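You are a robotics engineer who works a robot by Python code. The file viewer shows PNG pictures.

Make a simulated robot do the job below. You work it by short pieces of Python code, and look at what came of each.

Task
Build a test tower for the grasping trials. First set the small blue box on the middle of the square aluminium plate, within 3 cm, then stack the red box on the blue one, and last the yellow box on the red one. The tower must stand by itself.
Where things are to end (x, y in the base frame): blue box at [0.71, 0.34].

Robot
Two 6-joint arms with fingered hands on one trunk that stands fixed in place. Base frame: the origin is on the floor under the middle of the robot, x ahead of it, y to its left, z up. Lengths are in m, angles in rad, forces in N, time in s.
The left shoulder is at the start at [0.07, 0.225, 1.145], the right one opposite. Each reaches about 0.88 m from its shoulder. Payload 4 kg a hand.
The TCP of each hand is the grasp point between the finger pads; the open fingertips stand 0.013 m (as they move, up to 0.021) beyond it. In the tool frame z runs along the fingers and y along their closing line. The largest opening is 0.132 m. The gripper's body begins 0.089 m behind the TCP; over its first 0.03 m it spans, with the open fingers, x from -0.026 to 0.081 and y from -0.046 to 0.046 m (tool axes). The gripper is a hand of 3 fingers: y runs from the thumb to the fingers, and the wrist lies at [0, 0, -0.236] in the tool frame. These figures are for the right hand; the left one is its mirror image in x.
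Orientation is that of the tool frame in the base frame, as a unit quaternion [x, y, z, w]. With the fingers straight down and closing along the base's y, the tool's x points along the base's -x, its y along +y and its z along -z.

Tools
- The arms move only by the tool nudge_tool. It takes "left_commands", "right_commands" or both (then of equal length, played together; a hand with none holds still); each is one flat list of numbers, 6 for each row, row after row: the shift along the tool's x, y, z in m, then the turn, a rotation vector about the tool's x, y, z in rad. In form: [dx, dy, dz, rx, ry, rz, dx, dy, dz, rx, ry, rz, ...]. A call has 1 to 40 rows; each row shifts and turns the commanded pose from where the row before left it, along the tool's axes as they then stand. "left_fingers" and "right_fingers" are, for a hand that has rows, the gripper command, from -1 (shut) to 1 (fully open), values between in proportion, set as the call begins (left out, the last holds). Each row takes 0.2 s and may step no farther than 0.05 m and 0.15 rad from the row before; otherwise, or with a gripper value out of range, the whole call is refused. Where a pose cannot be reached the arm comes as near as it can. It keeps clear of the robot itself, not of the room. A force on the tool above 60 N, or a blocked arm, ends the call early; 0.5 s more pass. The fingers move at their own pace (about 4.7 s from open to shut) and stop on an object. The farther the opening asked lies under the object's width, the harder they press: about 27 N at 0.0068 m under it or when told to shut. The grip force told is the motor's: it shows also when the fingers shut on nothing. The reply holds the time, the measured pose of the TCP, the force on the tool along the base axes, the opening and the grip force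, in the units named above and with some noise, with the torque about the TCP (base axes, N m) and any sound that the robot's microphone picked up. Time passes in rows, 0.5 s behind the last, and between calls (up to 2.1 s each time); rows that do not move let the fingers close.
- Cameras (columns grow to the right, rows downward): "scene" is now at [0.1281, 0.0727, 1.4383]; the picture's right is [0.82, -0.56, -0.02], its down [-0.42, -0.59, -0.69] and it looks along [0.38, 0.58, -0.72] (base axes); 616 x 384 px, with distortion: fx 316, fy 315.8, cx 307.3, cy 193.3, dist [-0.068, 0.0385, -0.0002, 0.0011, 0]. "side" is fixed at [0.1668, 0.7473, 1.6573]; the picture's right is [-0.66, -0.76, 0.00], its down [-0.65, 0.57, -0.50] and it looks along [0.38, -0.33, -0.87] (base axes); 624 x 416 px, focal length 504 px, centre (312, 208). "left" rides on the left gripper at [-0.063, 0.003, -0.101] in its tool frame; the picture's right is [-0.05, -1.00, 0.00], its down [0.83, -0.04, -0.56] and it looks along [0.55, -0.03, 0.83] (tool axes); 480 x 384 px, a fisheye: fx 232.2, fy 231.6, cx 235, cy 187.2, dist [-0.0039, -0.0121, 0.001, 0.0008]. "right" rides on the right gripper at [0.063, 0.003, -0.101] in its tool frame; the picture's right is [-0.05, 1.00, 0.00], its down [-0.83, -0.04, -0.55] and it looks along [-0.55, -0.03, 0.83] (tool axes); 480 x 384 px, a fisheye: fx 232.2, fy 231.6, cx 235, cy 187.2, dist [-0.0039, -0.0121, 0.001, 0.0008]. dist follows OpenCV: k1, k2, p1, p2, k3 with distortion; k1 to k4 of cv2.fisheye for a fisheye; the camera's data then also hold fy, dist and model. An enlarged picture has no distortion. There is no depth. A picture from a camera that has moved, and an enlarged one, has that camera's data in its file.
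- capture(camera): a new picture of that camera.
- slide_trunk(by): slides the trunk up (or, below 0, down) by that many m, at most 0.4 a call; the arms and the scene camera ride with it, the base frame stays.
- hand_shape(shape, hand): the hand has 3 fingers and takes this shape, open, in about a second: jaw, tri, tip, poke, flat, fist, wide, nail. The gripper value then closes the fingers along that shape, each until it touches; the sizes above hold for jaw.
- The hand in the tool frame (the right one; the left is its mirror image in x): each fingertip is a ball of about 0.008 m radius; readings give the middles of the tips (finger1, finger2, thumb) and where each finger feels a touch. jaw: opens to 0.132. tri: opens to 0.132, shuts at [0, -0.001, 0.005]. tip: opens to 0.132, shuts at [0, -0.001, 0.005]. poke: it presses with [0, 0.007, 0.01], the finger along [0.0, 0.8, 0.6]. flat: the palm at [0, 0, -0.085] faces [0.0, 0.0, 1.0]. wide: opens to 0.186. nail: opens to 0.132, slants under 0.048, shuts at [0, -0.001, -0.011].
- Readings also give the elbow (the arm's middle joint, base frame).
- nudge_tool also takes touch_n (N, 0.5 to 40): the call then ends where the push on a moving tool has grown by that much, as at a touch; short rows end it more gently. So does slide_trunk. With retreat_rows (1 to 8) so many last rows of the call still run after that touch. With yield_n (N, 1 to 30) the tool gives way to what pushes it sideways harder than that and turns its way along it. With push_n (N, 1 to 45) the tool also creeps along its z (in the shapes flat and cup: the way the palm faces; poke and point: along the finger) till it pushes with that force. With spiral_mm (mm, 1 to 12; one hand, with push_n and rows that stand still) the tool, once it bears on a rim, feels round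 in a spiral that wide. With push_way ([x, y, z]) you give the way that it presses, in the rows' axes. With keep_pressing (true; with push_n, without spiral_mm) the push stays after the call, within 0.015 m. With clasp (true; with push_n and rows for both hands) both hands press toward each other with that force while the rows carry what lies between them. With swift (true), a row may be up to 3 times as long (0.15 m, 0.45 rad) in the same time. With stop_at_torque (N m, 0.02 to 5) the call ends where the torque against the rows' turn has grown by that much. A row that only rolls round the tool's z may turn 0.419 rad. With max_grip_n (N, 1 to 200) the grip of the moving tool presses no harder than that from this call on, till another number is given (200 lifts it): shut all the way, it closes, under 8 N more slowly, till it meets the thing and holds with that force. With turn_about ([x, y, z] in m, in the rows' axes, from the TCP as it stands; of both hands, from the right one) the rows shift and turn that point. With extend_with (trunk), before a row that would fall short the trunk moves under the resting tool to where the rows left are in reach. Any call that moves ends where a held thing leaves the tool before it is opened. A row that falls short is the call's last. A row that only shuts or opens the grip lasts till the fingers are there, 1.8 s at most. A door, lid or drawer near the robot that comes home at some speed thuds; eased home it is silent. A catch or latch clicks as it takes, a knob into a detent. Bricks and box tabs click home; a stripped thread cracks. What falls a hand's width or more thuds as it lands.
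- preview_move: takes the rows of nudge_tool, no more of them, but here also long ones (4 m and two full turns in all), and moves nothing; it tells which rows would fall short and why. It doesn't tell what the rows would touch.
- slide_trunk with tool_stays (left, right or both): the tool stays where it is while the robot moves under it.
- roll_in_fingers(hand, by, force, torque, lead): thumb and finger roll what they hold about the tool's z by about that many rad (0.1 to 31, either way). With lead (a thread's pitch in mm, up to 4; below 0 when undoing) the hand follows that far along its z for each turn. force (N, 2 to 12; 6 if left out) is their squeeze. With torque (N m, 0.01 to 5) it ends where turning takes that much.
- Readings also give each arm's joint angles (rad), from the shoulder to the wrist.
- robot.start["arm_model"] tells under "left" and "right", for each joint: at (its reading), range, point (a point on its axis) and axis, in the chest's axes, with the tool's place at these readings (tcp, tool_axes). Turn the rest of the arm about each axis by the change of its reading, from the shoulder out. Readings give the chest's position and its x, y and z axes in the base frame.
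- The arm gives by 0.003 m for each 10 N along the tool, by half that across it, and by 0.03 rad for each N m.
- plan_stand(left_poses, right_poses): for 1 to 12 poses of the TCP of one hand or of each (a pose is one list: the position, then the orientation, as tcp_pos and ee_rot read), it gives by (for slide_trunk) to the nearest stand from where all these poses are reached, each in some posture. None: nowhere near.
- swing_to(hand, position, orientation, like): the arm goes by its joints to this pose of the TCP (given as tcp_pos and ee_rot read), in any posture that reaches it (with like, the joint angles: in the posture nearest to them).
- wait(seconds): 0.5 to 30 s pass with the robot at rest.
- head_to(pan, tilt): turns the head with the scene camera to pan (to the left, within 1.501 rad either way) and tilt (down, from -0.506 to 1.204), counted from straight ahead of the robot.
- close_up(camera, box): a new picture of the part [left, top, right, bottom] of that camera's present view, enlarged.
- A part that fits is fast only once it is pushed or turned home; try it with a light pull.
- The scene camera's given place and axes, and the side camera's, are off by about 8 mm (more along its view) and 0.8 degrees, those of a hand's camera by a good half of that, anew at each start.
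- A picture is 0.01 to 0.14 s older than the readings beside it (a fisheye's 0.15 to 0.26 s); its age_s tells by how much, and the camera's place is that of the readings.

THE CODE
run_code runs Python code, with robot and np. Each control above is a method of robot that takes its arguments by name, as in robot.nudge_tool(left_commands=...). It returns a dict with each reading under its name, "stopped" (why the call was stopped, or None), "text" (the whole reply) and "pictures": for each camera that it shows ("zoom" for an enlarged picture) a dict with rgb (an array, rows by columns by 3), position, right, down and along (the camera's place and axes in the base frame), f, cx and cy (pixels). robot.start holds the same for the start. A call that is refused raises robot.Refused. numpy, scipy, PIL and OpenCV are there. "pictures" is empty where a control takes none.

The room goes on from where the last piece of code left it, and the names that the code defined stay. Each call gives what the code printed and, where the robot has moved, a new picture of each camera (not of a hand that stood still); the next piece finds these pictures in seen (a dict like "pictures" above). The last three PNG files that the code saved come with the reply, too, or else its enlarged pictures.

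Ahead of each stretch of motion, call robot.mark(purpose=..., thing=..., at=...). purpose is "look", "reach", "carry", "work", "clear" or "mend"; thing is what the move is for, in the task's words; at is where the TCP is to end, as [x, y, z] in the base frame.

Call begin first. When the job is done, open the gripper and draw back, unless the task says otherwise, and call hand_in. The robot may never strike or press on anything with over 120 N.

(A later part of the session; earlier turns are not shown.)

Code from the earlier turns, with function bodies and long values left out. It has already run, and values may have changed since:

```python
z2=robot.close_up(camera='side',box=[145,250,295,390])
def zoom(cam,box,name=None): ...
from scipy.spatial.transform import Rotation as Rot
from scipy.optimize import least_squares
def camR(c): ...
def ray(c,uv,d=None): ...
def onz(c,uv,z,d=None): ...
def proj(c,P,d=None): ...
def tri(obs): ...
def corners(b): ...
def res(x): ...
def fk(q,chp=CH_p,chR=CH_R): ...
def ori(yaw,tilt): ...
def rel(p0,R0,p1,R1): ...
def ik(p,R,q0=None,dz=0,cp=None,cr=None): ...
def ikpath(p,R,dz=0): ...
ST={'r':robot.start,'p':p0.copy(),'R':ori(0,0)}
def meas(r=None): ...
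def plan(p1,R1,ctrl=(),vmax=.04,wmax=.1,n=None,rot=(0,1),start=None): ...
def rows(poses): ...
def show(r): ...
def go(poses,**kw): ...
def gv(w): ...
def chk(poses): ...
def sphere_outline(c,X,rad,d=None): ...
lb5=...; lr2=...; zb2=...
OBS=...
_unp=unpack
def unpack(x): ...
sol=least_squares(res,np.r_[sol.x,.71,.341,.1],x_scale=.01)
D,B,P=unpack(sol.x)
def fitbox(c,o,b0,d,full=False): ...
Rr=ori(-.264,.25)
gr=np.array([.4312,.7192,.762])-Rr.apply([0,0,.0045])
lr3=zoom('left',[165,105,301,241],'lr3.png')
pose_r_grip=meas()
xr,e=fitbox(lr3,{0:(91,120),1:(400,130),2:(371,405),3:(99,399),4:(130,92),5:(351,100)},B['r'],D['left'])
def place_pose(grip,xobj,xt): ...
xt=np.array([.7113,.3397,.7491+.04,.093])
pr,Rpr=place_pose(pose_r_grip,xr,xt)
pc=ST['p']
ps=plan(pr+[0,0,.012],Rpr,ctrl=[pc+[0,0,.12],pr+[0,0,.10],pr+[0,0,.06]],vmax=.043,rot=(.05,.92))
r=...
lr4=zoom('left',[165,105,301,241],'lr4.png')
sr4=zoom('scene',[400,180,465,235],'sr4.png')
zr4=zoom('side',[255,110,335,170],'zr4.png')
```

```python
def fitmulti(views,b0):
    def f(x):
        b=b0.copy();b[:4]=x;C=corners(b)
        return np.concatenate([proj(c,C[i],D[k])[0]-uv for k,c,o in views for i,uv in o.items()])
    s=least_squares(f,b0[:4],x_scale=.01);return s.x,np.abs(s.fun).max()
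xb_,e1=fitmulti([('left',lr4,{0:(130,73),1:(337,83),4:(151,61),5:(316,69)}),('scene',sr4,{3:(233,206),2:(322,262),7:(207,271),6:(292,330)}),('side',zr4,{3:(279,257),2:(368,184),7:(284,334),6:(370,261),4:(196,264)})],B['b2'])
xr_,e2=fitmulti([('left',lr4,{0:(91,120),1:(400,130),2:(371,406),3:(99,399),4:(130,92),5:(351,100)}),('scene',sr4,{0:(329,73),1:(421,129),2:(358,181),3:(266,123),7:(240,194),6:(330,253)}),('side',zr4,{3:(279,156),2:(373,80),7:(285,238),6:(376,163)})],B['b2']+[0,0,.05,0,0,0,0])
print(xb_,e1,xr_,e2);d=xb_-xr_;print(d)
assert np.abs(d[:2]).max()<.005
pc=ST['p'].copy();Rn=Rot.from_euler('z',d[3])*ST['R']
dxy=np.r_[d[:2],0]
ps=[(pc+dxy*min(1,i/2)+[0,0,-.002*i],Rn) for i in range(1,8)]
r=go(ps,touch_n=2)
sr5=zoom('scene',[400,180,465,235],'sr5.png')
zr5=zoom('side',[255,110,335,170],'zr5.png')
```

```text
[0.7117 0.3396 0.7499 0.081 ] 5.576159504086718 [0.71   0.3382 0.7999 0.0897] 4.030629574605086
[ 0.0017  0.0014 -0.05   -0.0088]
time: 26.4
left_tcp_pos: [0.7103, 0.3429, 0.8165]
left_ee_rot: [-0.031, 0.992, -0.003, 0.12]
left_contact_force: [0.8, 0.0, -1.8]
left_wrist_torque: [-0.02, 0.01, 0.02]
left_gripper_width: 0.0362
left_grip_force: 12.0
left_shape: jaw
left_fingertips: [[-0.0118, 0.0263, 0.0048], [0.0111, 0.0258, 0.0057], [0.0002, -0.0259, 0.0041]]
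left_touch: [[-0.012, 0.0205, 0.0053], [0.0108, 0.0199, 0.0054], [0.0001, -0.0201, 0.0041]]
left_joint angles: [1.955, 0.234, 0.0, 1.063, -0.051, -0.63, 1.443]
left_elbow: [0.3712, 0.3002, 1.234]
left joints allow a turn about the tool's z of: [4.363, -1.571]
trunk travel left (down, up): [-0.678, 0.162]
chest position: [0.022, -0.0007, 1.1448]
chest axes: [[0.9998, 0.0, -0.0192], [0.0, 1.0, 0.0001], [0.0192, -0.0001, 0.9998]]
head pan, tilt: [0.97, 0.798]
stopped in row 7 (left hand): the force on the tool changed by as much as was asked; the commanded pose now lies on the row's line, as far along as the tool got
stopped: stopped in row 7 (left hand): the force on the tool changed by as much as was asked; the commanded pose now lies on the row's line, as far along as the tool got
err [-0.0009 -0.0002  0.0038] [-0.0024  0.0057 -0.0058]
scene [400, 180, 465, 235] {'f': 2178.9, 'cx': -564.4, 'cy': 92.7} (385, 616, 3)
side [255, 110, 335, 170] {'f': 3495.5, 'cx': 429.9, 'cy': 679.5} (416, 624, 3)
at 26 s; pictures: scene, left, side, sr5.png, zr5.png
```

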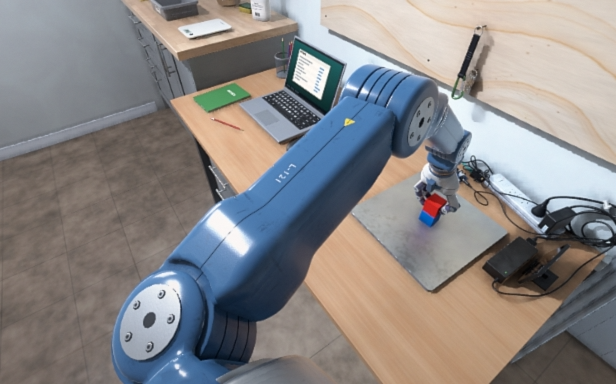

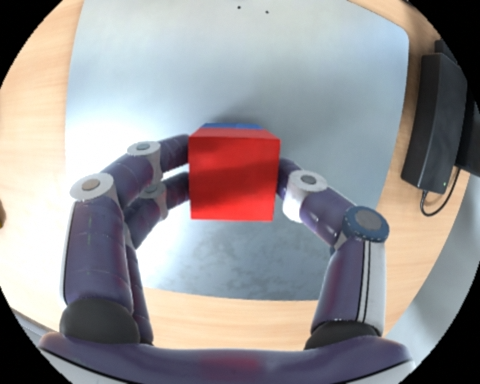

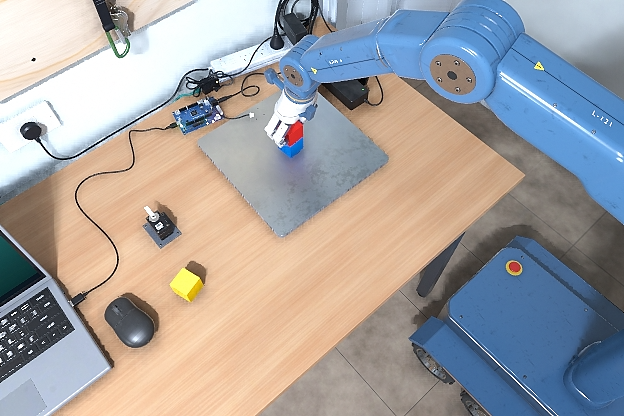

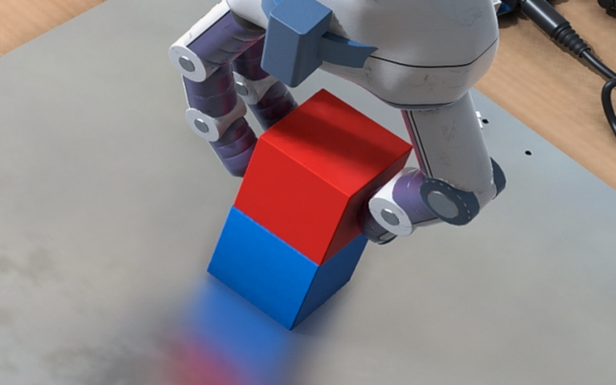

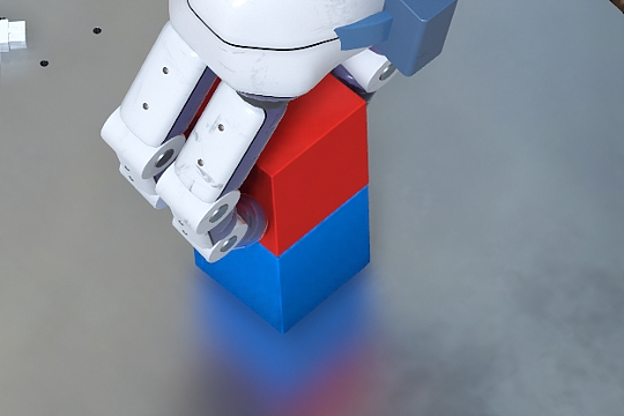

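```python
pose_r_place=meas()
pc,Rcur=ST['p'].copy(),ST['R']
for ty in (.47,):
    Ry=ori(.315,ty)
    gy=np.array([.5878,.698,.762])-Ry.apply([0,0,.0045])
    pre=gy+[0,0,.065]
    ps=plan(pre,Ry,ctrl=[pc+[0,0,.09],pc+[0,0,.12],pre+[0,0,.07]],vmax=.045,rot=(.25,1))
    py=np.array([.7117,.3396,.852])-ori(.085,ty).apply([0,0,.0045])
    back=plan(py+[0,0,.012],ori(.085,ty),ctrl=[gy+[0,0,.15],py+[0,0,.09],py+[0,0,.06]],vmax=.04,rot=(.1,.92),start=(gy,Ry))
    allp=ps+plan(gy,Ry,n=4,start=(pre,Ry))+back
    print(len(allp));chk(allp[:40])
```

```text
38
[0.71  0.343 0.822] [ 1.96  0.24  1.06 -0.05 -0.64  1.44] 0.0
[0.71  0.343 0.836] [ 2.    0.24  1.07 -0.07 -0.66  1.45] 0.0
[0.709 0.346 0.858] [ 2.05  0.25  1.1  -0.09 -0.69  1.46] 0.0
[0.704 0.36  0.883] [ 2.11  0.28  1.12 -0.12 -0.72  1.45] 0.0
[0.694 0.389 0.898] [ 2.15  0.35  1.14 -0.16 -0.74  1.42] 0.0
[0.682 0.424 0.905] [ 2.2   0.43  1.18 -0.23 -0.72  1.42] 0.0
[0.668 0.463 0.906] [ 2.23  0.52  1.21 -0.32 -0.69  1.43] 0.0
[0.654 0.503 0.904] [ 2.26  0.62  1.22 -0.4  -0.66  1.43] 0.0
[0.64  0.543 0.899] [ 2.28  0.72  1.21 -0.47 -0.64  1.42] 0.0
[0.627 0.581 0.892] [ 2.28  0.8   1.18 -0.5  -0.63  1.4 ] 0.0
[0.614 0.616 0.883] [ 2.26  0.87  1.14 -0.5  -0.61  1.34] 0.0
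[0.604 0.647 0.873] [ 2.23  0.92  1.08 -0.46 -0.6   1.27] 0.0
[0.595 0.672 0.861] [ 2.18  0.95  1.02 -0.38 -0.58  1.19] 0.0
[0.589 0.689 0.848] [ 2.12  0.96  0.97 -0.29 -0.57  1.11] 0.0
[0.586 0.697 0.836] [ 2.07  0.96  0.94 -0.21 -0.55  1.06] 0.0
[0.586 0.697 0.831] [ 2.05  0.96  0.94 -0.18 -0.54  1.04] 0.0
[0.586 0.697 0.821] [ 2.01  0.95  0.92 -0.12 -0.53  1.  ] 0.0
[0.586 0.697 0.799] [ 1.92  0.93  0.88  0.02 -0.51  0.92] 0.0
[0.586 0.697 0.776] [ 1.82  0.9   0.83  0.17 -0.5   0.83] 0.0
[0.586 0.697 0.766] [ 1.77  0.89  0.8   0.23 -0.51  0.79] 0.0
[0.586 0.697 0.77 ] [ 1.79  0.9   0.81  0.21 -0.5   0.81] 0.0
[0.586 0.696 0.782] [ 1.85  0.91  0.85  0.12 -0.5   0.86] 0.0
[0.588 0.69  0.8  ] [ 1.94  0.93  0.91 -0.02 -0.49  0.95] 0.0
[0.593 0.678 0.82 ] [ 2.05  0.94  1.   -0.2  -0.48  1.08] 0.0
[0.599 0.658 0.841] [ 2.16  0.94  1.08 -0.38 -0.48  1.22] 0.0
[0.608 0.632 0.859] [ 2.24  0.93  1.17 -0.53 -0.48  1.35] 0.0
[0.619 0.602 0.876] [ 2.31  0.89  1.25 -0.63 -0.47  1.47] 0.0
[0.63  0.568 0.889] [ 2.34  0.84  1.32 -0.69 -0.47  1.57] 0.0
[0.643 0.533 0.9  ] [ 2.36  0.77  1.38 -0.69 -0.45  1.64] 0.0
[0.655 0.497 0.908] [ 2.36  0.68  1.42 -0.66 -0.43  1.68] 0.0
[0.667 0.462 0.914] [ 2.36  0.59  1.44 -0.61 -0.41  1.7 ] 0.0
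[0.679 0.428 0.916] [ 2.34  0.5   1.45 -0.53 -0.39  1.69] 0.0
[0.69  0.396 0.916] [ 2.32  0.42  1.45 -0.44 -0.37  1.68] 0.0
[0.699 0.369 0.911] [ 2.29  0.35  1.44 -0.36 -0.35  1.65] 0.0
[0.706 0.349 0.9  ] [ 2.25  0.29  1.43 -0.29 -0.33  1.63] 0.0
[0.709 0.34  0.884] [ 2.21  0.27  1.42 -0.26 -0.3   1.63] 0.0
[0.71  0.339 0.872] [ 2.19  0.26  1.41 -0.25 -0.28  1.63] 0.0
[0.71  0.339 0.868] [ 2.18  0.26  1.41 -0.25 -0.28  1.63] 0.0
every row is in reach
left fingertips at the last pose, as now bent (base frame): [[0.72, 0.366, 0.867], [0.698, 0.364, 0.856], [0.713, 0.314, 0.863]]
at 26 s; pictures: scene, side
```

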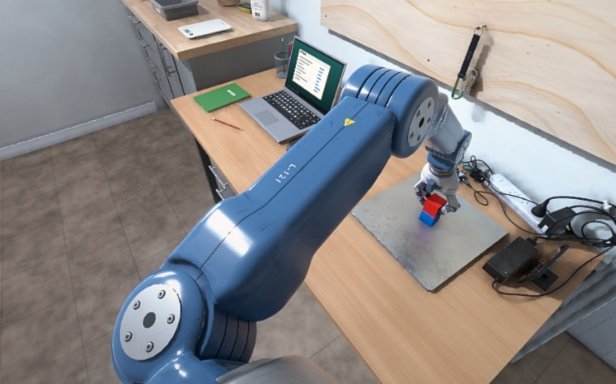

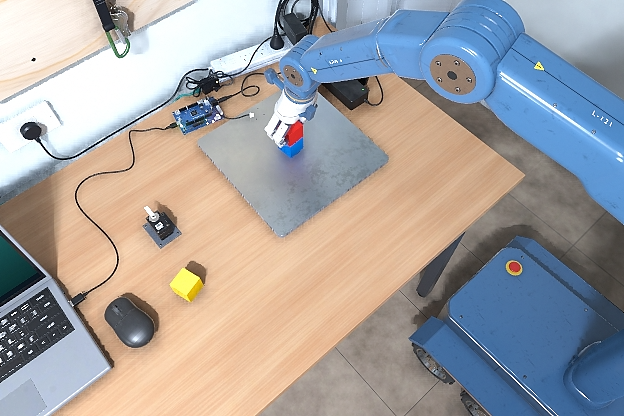

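```python
robot.mark(purpose='clear',thing='red box',at=pc.round(4).tolist())
r=go([(pc,Rcur)],left_fingers=gv(.075))
if not r['stopped'] and r['left_gripper_width']>.06:
    lr5=zoom('left',[165,105,301,241],'lr5.png')
    robot.mark(purpose='reach',thing='yellow box',at=gy.round(4).tolist())
    r=go(ps)
    ly2=zoom('left',[185,125,275,215],'ly2.png')
    zr6=zoom('side',[255,110,335,170],'zr6.png')
```

```text
time: 27.5
left_tcp_pos: [0.7105, 0.3419, 0.8161]
left_ee_rot: [-0.031, 0.992, -0.004, 0.12]
left_contact_force: [0.1, 0.0, -0.3]
left_mean force: [0.33, 0.23, 0.11]
left_wrist_torque: [-0.02, -0.02, -0.01]
left_gripper_width: 0.0741
left_grip_force: 0.1
left_shape: jaw
left_fingertips: [[-0.0117, 0.0451, 0.0046], [0.0122, 0.0453, 0.0047], [-0.0002, -0.0471, 0.0042]]
left_joint angles: [1.955, 0.236, 0.0, 1.061, -0.051, -0.63, 1.442]
left_elbow: [0.3712, 0.3002, 1.234]
left joints allow a turn about the tool's z of: [4.363, -1.571]
trunk travel left (down, up): [-0.678, 0.162]
chest position: [0.022, -0.0007, 1.1449]
chest axes: [[0.9998, 0.0, -0.0192], [0.0, 1.0, 0.0], [0.0192, 0.0, 0.9998]]
head pan, tilt: [0.97, 0.798]
stopped: None
err [ 0.0002 -0.001  -0.0004] [-0.002  -0.0001 -0.0002]
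left [165, 105, 301, 241] {'f': 759.6, 'cx': 247.2, 'cy': 292.9} (480, 480, 3)
time: 31.2
left_tcp_pos: [0.584, 0.6962, 0.8294]
left_ee_rot: [-0.152, 0.96, 0.034, 0.233]
left_contact_force: [-0.6, 0.9, 0.2]
left_wrist_torque: [-0.01, -0.04, -0.01]
left_gripper_width: 0.0745
left_grip_force: 0.3
left_shape: jaw
left_fingertips: [[-0.0117, 0.0451, 0.0046], [0.0122, 0.0453, 0.0047], [-0.0002, -0.0471, 0.0042]]
left_joint angles: [2.07, 0.977, 0.0, 0.955, -0.192, -0.524, 1.037]
left_elbow: [0.2412, 0.4913, 1.2049]
left joints allow a turn about the tool's z of: [4.014, -1.92]
trunk travel left (down, up): [-0.678, 0.162]
chest position: [0.0219, -0.0006, 1.1449]
chest axes: [[0.9998, 0.0, -0.0191], [0.0, 1.0, -0.0001], [0.0191, 0.0001, 0.9998]]
head pan, tilt: [0.97, 0.798]
stopped: None
err [-0.0019 -0.0012 -0.0016] [-0.0036 -0.0068 -0.0023]
left [185, 125, 275, 215] {'f': 1192.1, 'cx': 267.0, 'cy': 333.6} (480, 480, 3)
side [255, 110, 335, 170] {'f': 3495.5, 'cx': 429.9, 'cy': 679.5} (416, 624, 3)
at 31 s; pictures: scene, left, side, lr5.png, ly2.png, zr6.png
```

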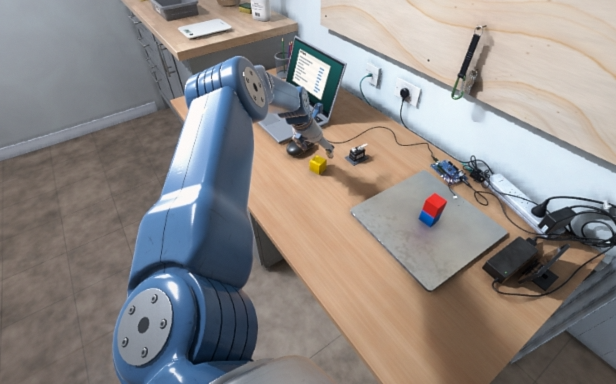

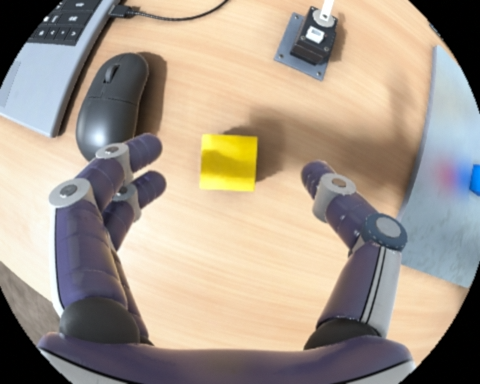

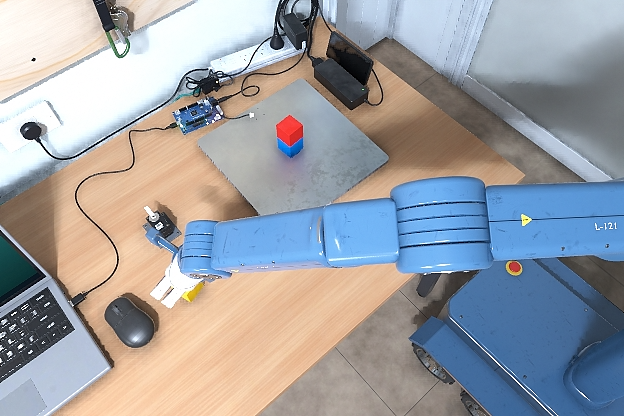

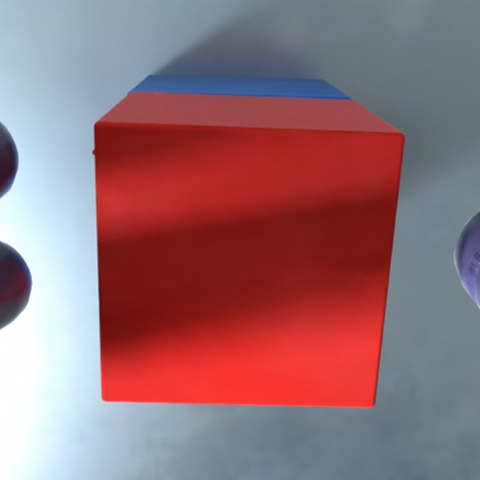

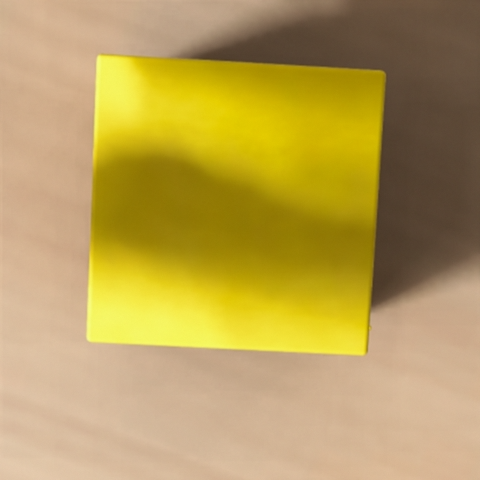

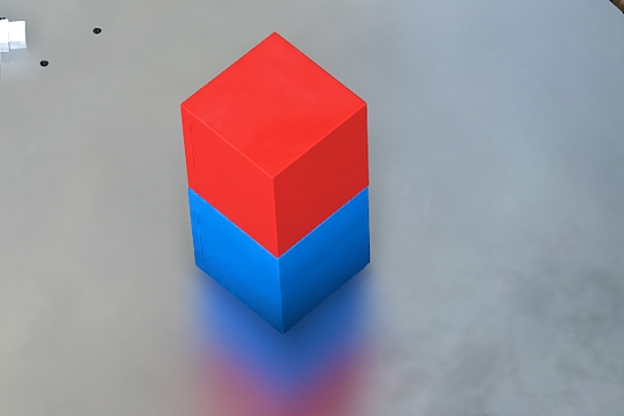

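```python
xy,e=fitbox(ly2,{0:(96,54),1:(387,70),2:(367,355),3:(86,342)},B['y'],D['left']);print(xy,e)
xrp,e=fitbox(lr5,{0:(94,122),1:(405,133),2:(375,407),3:(102,401),4:(129,92),5:(351,99)},B['b2']+[0,0,.04,0,0,0,0],D['left']);print(xrp,e)
sd_=seen['side'];ty_=Ry.apply([0,1,0])
print('finger',[float((onz(sd_,u,z,D['side'])-meas()[0])@ty_) for u in [(150,293),(168,308)] for z in (.83,.85)])
print('mouse',[float((onz(z2['pictures']['zoom'],u,z,D['side'])-gy)@ty_) for u in [(118,235),(110,208),(100,195),(60,165),(35,142)] for z in (.745,.76)])
```

```text
[0.5877 0.6975 0.7395 0.3111] 1.0861214111710638
[0.7108 0.341  0.7893 0.0835] 3.0231046001692334
finger [0.058616229240880044, 0.06151516704165583, 0.06370485751808456, 0.06648076958947033]
mouse [0.09534448657219449, 0.09670340220909075, 0.08463837904845709, 0.08617333445963765, 0.08138804586715076, 0.08297644627860981, 0.07926836568851608, 0.08089161985231924, 0.07575949878258552, 0.07744044899854799]
at 31 s; pictures: none, as the robot has not moved
```

```python
Ry=ori(.312,.47)
gy=np.array([.5885,.6983,.762])-Ry.apply([0,0,.0045])
robot.mark(purpose='reach',thing='yellow box',at=gy.round(4).tolist())
r=go(plan(gy,Ry,n=6),left_fingers=gv(.06))
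if not r['stopped'] and np.linalg.norm(meas()[0]-gy)<.005:
    r=go([(gy,Ry)],left_fingers=-1,max_grip_n=12)
ly3=zoom('left',[165,105,301,241],'ly3.png');pose_y_grip=meas()
```

```text
time: 32.7
left_tcp_pos: [0.586, 0.6967, 0.7646]
left_ee_rot: [-0.151, 0.961, 0.031, 0.231]
left_contact_force: [-0.2, 0.8, -0.2]
left_wrist_torque: [0.0, 0.03, 0.02]
left_gripper_width: 0.0599
left_grip_force: 0.2
left_shape: jaw
left_fingertips: [[-0.0115, 0.0382, 0.0054], [0.0115, 0.0379, 0.0053], [-0.0001, -0.0393, 0.0037]]
left_joint angles: [1.78, 0.897, 0.0, 0.808, 0.246, -0.504, 0.775]
left_elbow: [0.2714, 0.4795, 1.157]
left joints allow a turn about the tool's z of: [3.84, -2.094]
trunk travel left (down, up): [-0.678, 0.162]
chest position: [0.022, -0.0006, 1.1448]
chest axes: [[0.9998, 0.0, -0.0192], [0.0, 1.0, -0.0001], [0.0192, 0.0001, 0.9998]]
head pan, tilt: [0.97, 0.798]
stopped: None
err [-0.0006 -0.001  -0.0014] [-0.0096 -0.0033 -0.0027]
time: 34.4
left_tcp_pos: [0.5861, 0.697, 0.7651]
left_ee_rot: [-0.152, 0.96, 0.032, 0.232]
left_contact_force: [-0.1, 0.5, -0.1]
left_mean force: [-0.07, -0.03, 0.08]
left_wrist_torque: [0.01, 0.01, 0.02]
left_gripper_width: 0.036
left_grip_force: 12.2
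left_shape: jaw
left_fingertips: [[-0.0131, 0.0257, 0.0042], [0.0123, 0.0258, 0.006], [0.0001, -0.026, 0.0036]]
left_touch: [[-0.0111, 0.0195, 0.0052], [0.0123, 0.0199, 0.0047], [-0.0003, -0.0204, 0.0039]]
left_joint angles: [1.782, 0.897, 0.0, 0.81, 0.244, -0.503, 0.777]
left_elbow: [0.2714, 0.4795, 1.157]
left joints allow a turn about the tool's z of: [3.84, -2.094]
trunk travel left (down, up): [-0.678, 0.162]
chest position: [0.022, -0.0006, 1.1448]
chest axes: [[0.9998, 0.0, -0.0192], [0.0, 1.0, -0.0001], [0.0192, 0.0001, 0.9998]]
head pan, tilt: [0.97, 0.798]
stopped: None
err [-0.0005 -0.0007 -0.0009] [-0.0078 -0.0055 -0.0001]
left [165, 105, 301, 241] {'f': 759.6, 'cx': 247.2, 'cy': 292.9} (480, 480, 3)
at 34 s; pictures: scene, left, side, ly3.png
```

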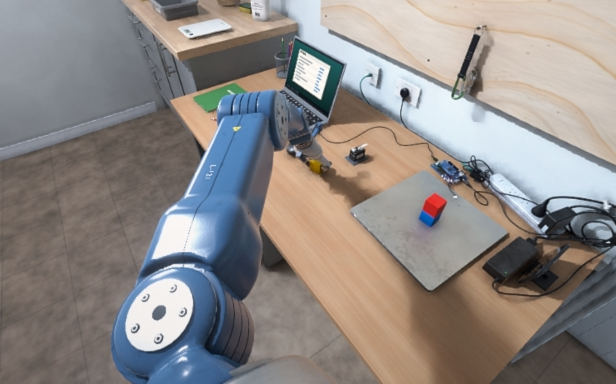

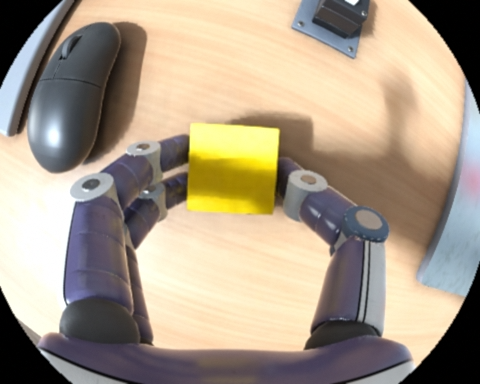

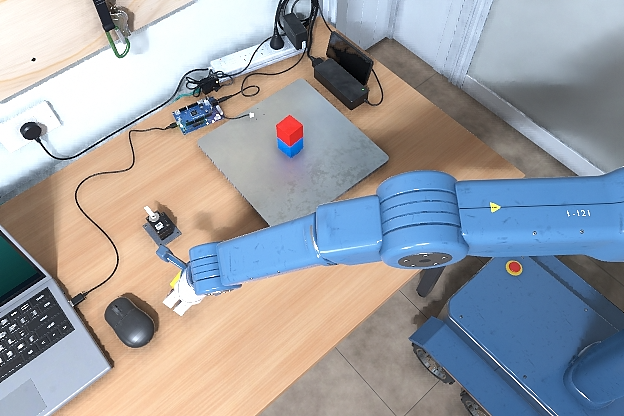

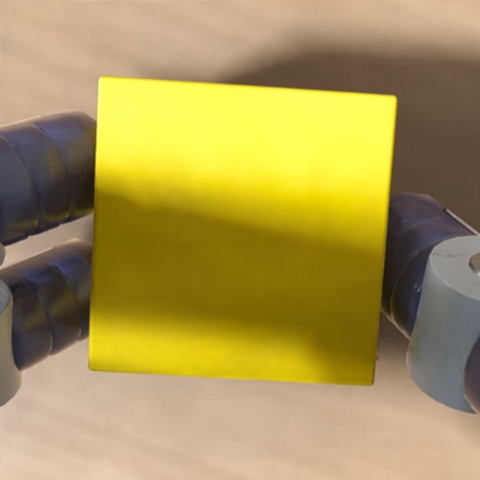

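```python
xy,e=fitbox(ly3,{0:(98,75),1:(398,95),2:(374,386),3:(88,371)},B['y'],D['left']);print(xy,e)
xt=np.array([.7115,.341,.7893+.04,.084])
py,Rpy=place_pose(pose_y_grip,xy,xt);print(py)
pc=ST['p']
ps=plan(py+[0,0,.012],Rpy,ctrl=[pc+[0,0,.15],py+[0,0,.09],py+[0,0,.06]],vmax=.04,rot=(.1,.92))
if 'every row is in reach' in robot.preview_move(left_commands=rows(ps))['text']:
    robot.mark(purpose='carry',thing='yellow box',at=py.round(4).tolist())
    r=go(ps)
ly4=zoom('left',[165,105,301,241],'ly4.png')
sy4=zoom('scene',[400,172,465,230],'sy4.png')
zy4=zoom('side',[255,102,335,162],'zy4.png')
```

```text
[0.5885 0.6955 0.7402 0.3052] 0.31557701010183337
[0.7095 0.343  0.8542]
time: 38.3
left_tcp_pos: [0.7097, 0.3433, 0.865]
left_ee_rot: [-0.049, 0.97, 0.006, 0.237]
left_contact_force: [-0.6, -0.2, -0.4]
left_wrist_torque: [0.02, 0.01, 0.01]
left_gripper_width: 0.0359
left_grip_force: 11.9
left_shape: jaw
left_fingertips: [[-0.0131, 0.0257, 0.0042], [0.0123, 0.0258, 0.006], [0.0001, -0.026, 0.0036]]
left_touch: [[-0.0103, 0.0201, 0.0055], [0.011, 0.0214, 0.0047], [0.0004, -0.0199, 0.0045]]
left_joint angles: [2.176, 0.276, 0.0, 1.415, -0.25, -0.26, 1.63]
left_elbow: [0.3436, 0.3126, 1.2968]
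left joints allow a turn about the tool's z of: [4.538, -1.396]
trunk travel left (down, up): [-0.678, 0.162]
chest position: [0.0222, -0.0005, 1.1449]
chest axes: [[0.9998, 0.0, -0.0194], [0.0, 1.0, -0.0001], [0.0194, 0.0001, 0.9998]]
head pan, tilt: [0.97, 0.798]
stopped: None
err [ 0.0002  0.0003 -0.0012] [-0.0019 -0.0061  0.0076]
left [165, 105, 301, 241] {'f': 759.6, 'cx': 247.2, 'cy': 292.9} (480, 480, 3)
scene [400, 172, 465, 230] {'f': 2067.4, 'cx': -519.8, 'cy': 141.0} (385, 616, 3)
side [255, 102, 335, 162] {'f': 3495.5, 'cx': 429.9, 'cy': 734.9} (416, 624, 3)
at 38 s; pictures: scene, left, side, ly4.png, sy4.png, zy4.png
```

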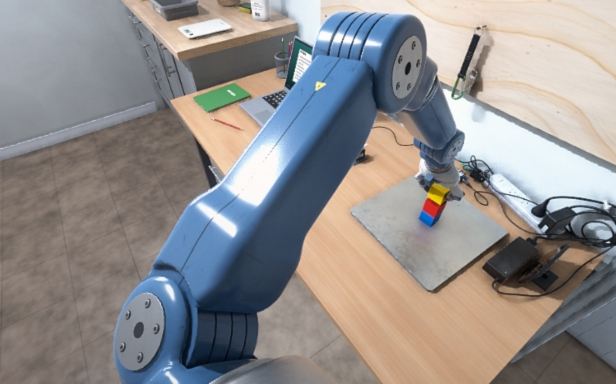

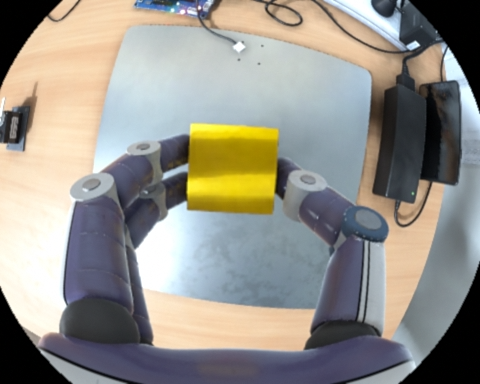

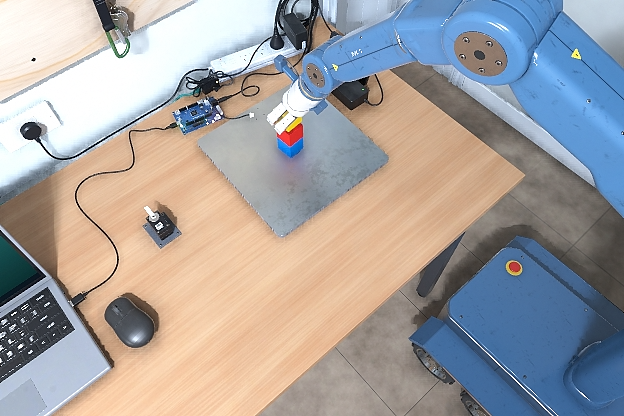

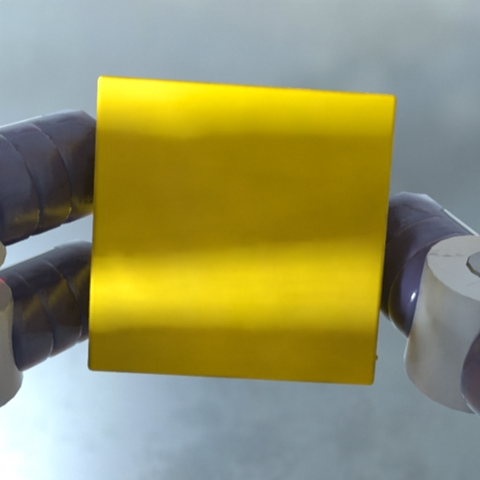

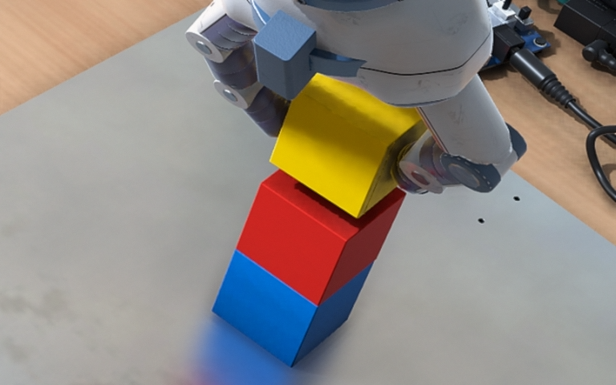

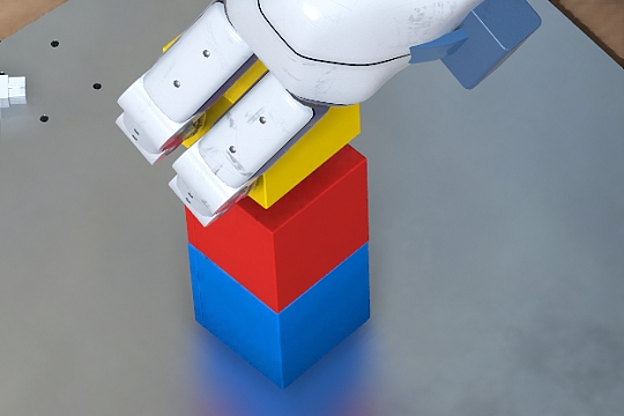

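```python
xr_,e1=fitmulti([('scene',sy4,{3:(262,181),2:(346,240),7:(235,249),6:(317,306)}),('side',zy4,{3:(274,232),2:(367,159),7:(278,313),6:(368,240)})],B['b2']+[0,0,.04,0,0,0,0])
xy_,e2=fitmulti([('scene',sy4,{7:(269,161),6:(357,219),2:(388,146)}),('side',zy4,{7:(267,209),6:(360,133),0:(162,50)})],B['b2']+[0,0,.09,0,0,0,0])
print(xr_,e1,xy_,e2);d=xr_-xy_;print(d)
assert np.abs(d[:2]).max()<.005
pc=ST['p'].copy();Rn=Rot.from_euler('z',float(np.clip(d[3],-.02,.02)))*ST['R']
dxy=np.r_[d[:2],0]
ps=[(pc+dxy*min(1,i/2)+[0,0,-.002*i],Rn) for i in range(1,9)]
r=go(ps,touch_n=2)
sy5=zoom('scene',[400,172,465,230],'sy5.png')
zy5=zoom('side',[255,102,335,162],'zy5.png')
```

```text
[0.7108 0.3402 0.7906 0.0778] 1.4149707943774388 [0.7125 0.3417 0.8409 0.1093] 0.8694719502725263
[-0.0017 -0.0015 -0.0503 -0.0315]
time: 40.2
left_tcp_pos: [0.7074, 0.341, 0.8561]
left_ee_rot: [-0.039, 0.971, 0.003, 0.236]
left_contact_force: [0.3, 0.8, -0.5]
left_wrist_torque: [-0.01, 0.01, 0.01]
left_gripper_width: 0.0359
left_grip_force: 12.2
left_shape: jaw
left_fingertips: [[-0.0131, 0.0257, 0.0042], [0.0123, 0.0258, 0.006], [0.0001, -0.026, 0.0036]]
left_touch: [[-0.0111, 0.0202, 0.0051], [0.0124, 0.0201, 0.0049], [0.0, -0.0205, 0.0048]]
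left_joint angles: [2.159, 0.278, 0.0, 1.417, -0.197, -0.241, 1.559]
left_elbow: [0.3432, 0.3125, 1.292]
left joints allow a turn about the tool's z of: [4.538, -1.396]
trunk travel left (down, up): [-0.678, 0.162]
chest position: [0.0219, -0.0007, 1.1448]
chest axes: [[0.9998, 0.0, -0.0192], [0.0, 1.0, 0.0001], [0.0192, -0.0001, 0.9998]]
head pan, tilt: [0.97, 0.798]
stopped in row 7 (left hand): the force on the tool changed by as much as was asked; the commanded pose now lies on the row's line, as far along as the tool got
stopped: stopped in row 7 (left hand): the force on the tool changed by as much as was asked; the commanded pose now lies on the row's line, as far along as the tool got
err [-0.0004 -0.0004  0.0059] [-0.0032 -0.0038  0.0066]
scene [400, 172, 465, 230] {'f': 2067.4, 'cx': -519.8, 'cy': 141.0} (385, 616, 3)
side [255, 102, 335, 162] {'f': 3495.5, 'cx': 429.9, 'cy': 734.9} (416, 624, 3)
at 40 s; pictures: scene, left, side, sy5.png, zy5.png
```

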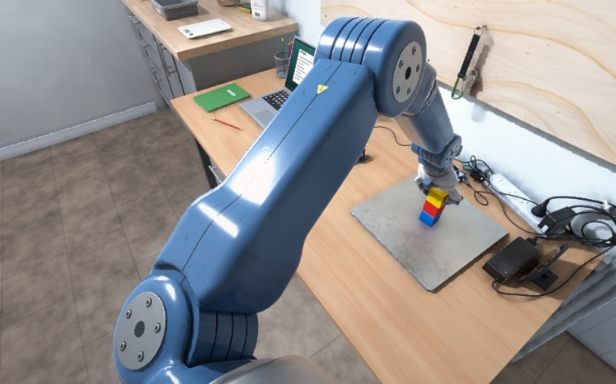

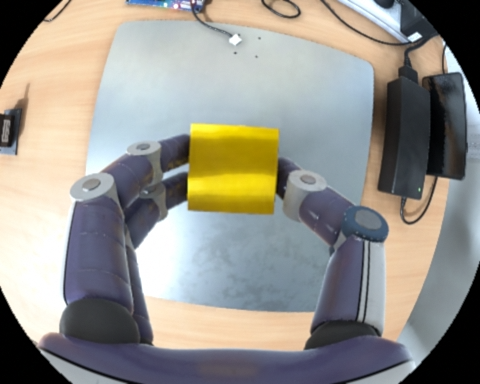

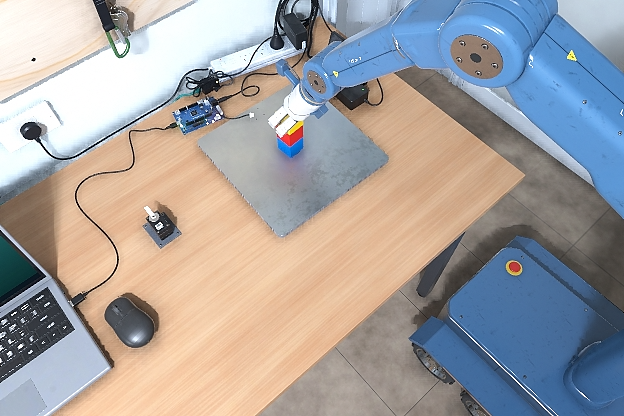

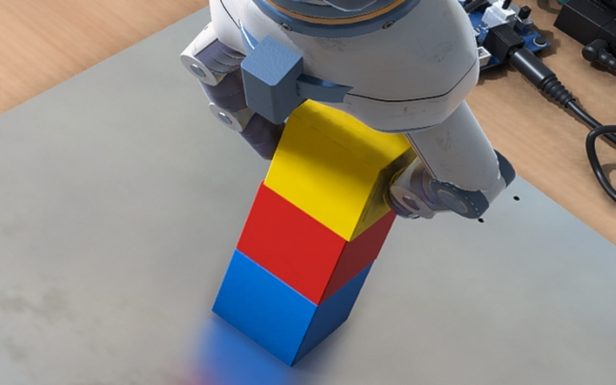

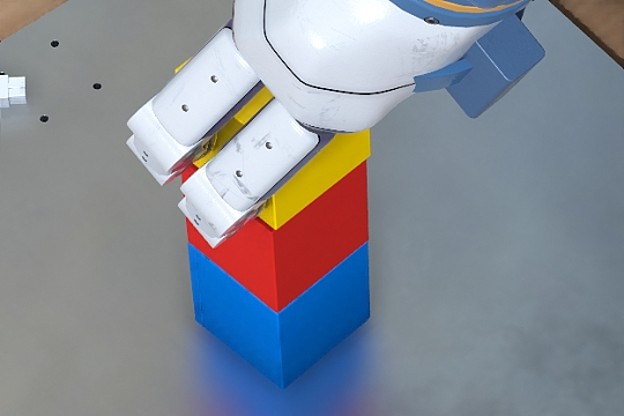

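```python
pc,Rcur=ST['p'].copy(),ST['R']
end=np.array([.65,.33,1.0]);Re=ori(.08,.35)
ps=plan(end,Re,ctrl=[pc+[0,0,.08]],n=9,rot=(.25,1))
if chk(ps):
    robot.mark(purpose='clear',thing='yellow box',at=end.tolist())
    r=go([(pc,Rcur)],left_fingers=gv(.075))
    if not r['stopped'] and r['left_gripper_width']>.06:
        r=go(ps,left_fingers=1)
sf=zoom('scene',[400,172,465,230],'sf.png')
zf=zoom('side',[255,102,335,162],'zf.png')
zp=zoom('side',[180,65,405,250],'zp.png')
```

```text
[0.707 0.341 0.862] [ 2.17  0.28  1.42 -0.21 -0.25  1.57] 0.0
[0.706 0.341 0.876] [ 2.2   0.28  1.43 -0.23 -0.27  1.59] 0.0
[0.703 0.34  0.897] [ 2.26  0.29  1.46 -0.26 -0.31  1.62] 0.0
[0.697 0.339 0.921] [ 2.32  0.28  1.47 -0.28 -0.38  1.63] 0.0
[0.687 0.337 0.946] [ 2.38  0.28  1.49 -0.29 -0.45  1.65] 0.0
[0.675 0.335 0.967] [ 2.44  0.28  1.52 -0.31 -0.52  1.66] 0.0
[0.663 0.332 0.985] [ 2.5   0.28  1.54 -0.32 -0.57  1.67] 0.0
[0.654 0.331 0.996] [ 2.54  0.28  1.56 -0.33 -0.6   1.68] 0.0
[0.65 0.33 1.  ] [ 2.55  0.28  1.57 -0.33 -0.61  1.69] 0.0
every row is in reach
left fingertips at the last pose, as now bent (base frame): [[0.66, 0.356, 0.998], [0.638, 0.355, 0.99], [0.653, 0.304, 0.995]]
time: 41.5
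left_tcp_pos: [0.7075, 0.3412, 0.8559]
left_ee_rot: [-0.038, 0.971, 0.002, 0.237]
left_contact_force: [0.4, 0.0, 0.8]
left_mean force: [-0.26, -0.33, 0.2]
left_wrist_torque: [0.02, 0.02, 0.04]
left_gripper_width: 0.0754
left_grip_force: 0.0
left_shape: jaw
left_fingertips: [[-0.0123, 0.0457, 0.006], [0.0117, 0.0449, 0.0051], [-0.0009, -0.0478, 0.0037]]
left_joint angles: [2.159, 0.278, 0.0, 1.417, -0.194, -0.241, 1.557]
left_elbow: [0.3434, 0.3135, 1.2932]
left joints allow a turn about the tool's z of: [4.538, -1.396]
trunk travel left (down, up): [-0.678, 0.162]
chest position: [0.022, -0.0007, 1.1449]
chest axes: [[0.9998, 0.0, -0.0192], [0.0, 1.0, 0.0], [0.0192, 0.0, 0.9998]]
head pan, tilt: [0.97, 0.798]
stopped: None
err [ 0.0001  0.0002 -0.0002] [-0.0014 -0.002  -0.0024]
time: 44.2
left_tcp_pos: [0.6484, 0.3275, 0.999]
left_ee_rot: [-0.038, 0.983, 0.01, 0.178]
left_contact_force: [0.5, 0.0, 0.0]
left_wrist_torque: [-0.02, -0.01, 0.0]
left_gripper_width: 0.1316
left_grip_force: 0.0
left_shape: jaw
left_fingertips: [[-0.0123, 0.0747, 0.0049], [0.0122, 0.0747, 0.0049], [0.0004, -0.0749, 0.0042]]
left_joint angles: [2.56, 0.281, 0.0, 1.593, -0.351, -0.592, 1.702]
left_elbow: [0.2644, 0.3147, 1.3888]
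left joints allow a turn about the tool's z of: [4.538, -1.222]
trunk travel left (down, up): [-0.678, 0.162]
chest position: [0.022, -0.0007, 1.1448]
chest axes: [[0.9998, 0.0, -0.0192], [0.0, 1.0, 0.0], [0.0192, 0.0, 0.9998]]
head pan, tilt: [0.97, 0.798]
stopped: None
err [-0.0016 -0.0025 -0.001 ] [ 0.0068 -0.008  -0.0016]
scene [400, 172, 465, 230] {'f': 2067.4, 'cx': -519.8, 'cy': 141.0} (385, 616, 3)
side [255, 102, 335, 162] {'f': 3495.5, 'cx': 429.9, 'cy': 734.9} (416, 624, 3)
side [180, 65, 405, 250] {'f': 1133.7, 'cx': 355.8, 'cy': 321.6} (416, 624, 3)
at 44 s; pictures: scene, left, side, sf.png, zf.png, zp.png
```

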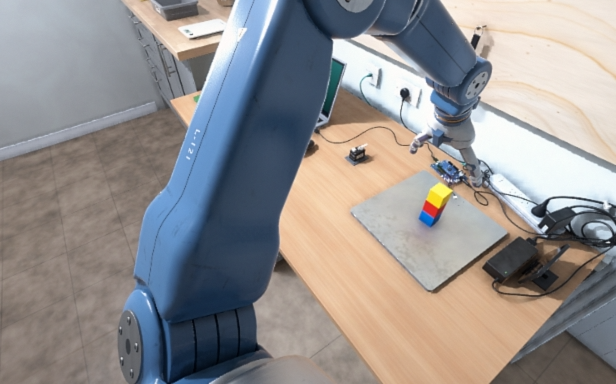

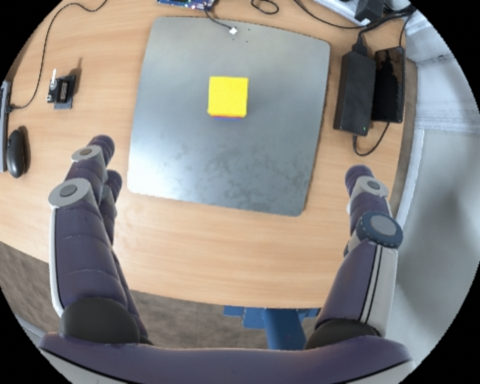

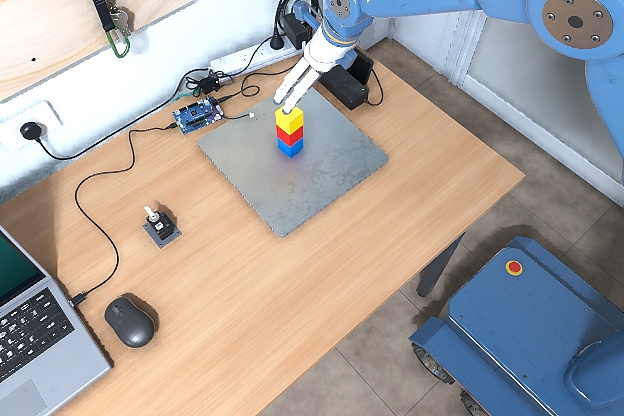

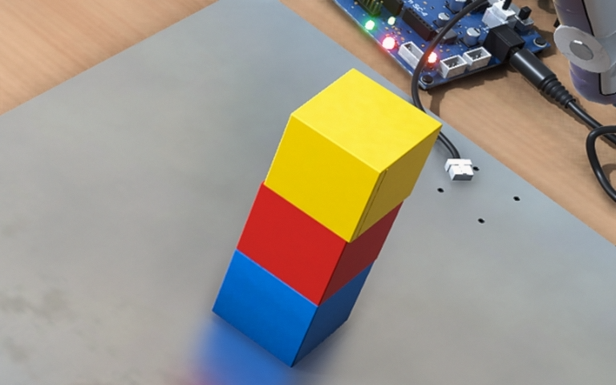

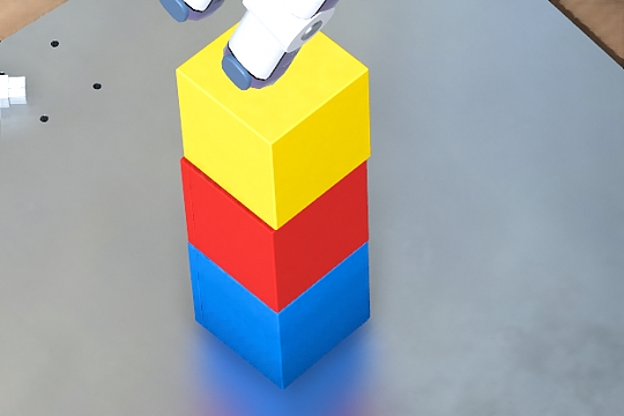

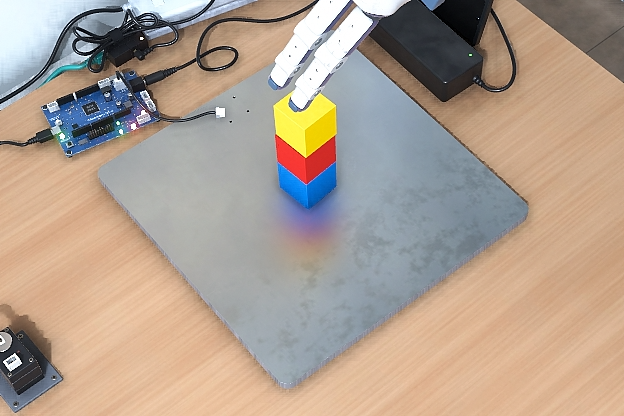

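Request:
hand_in()

```text
Handed in.
```

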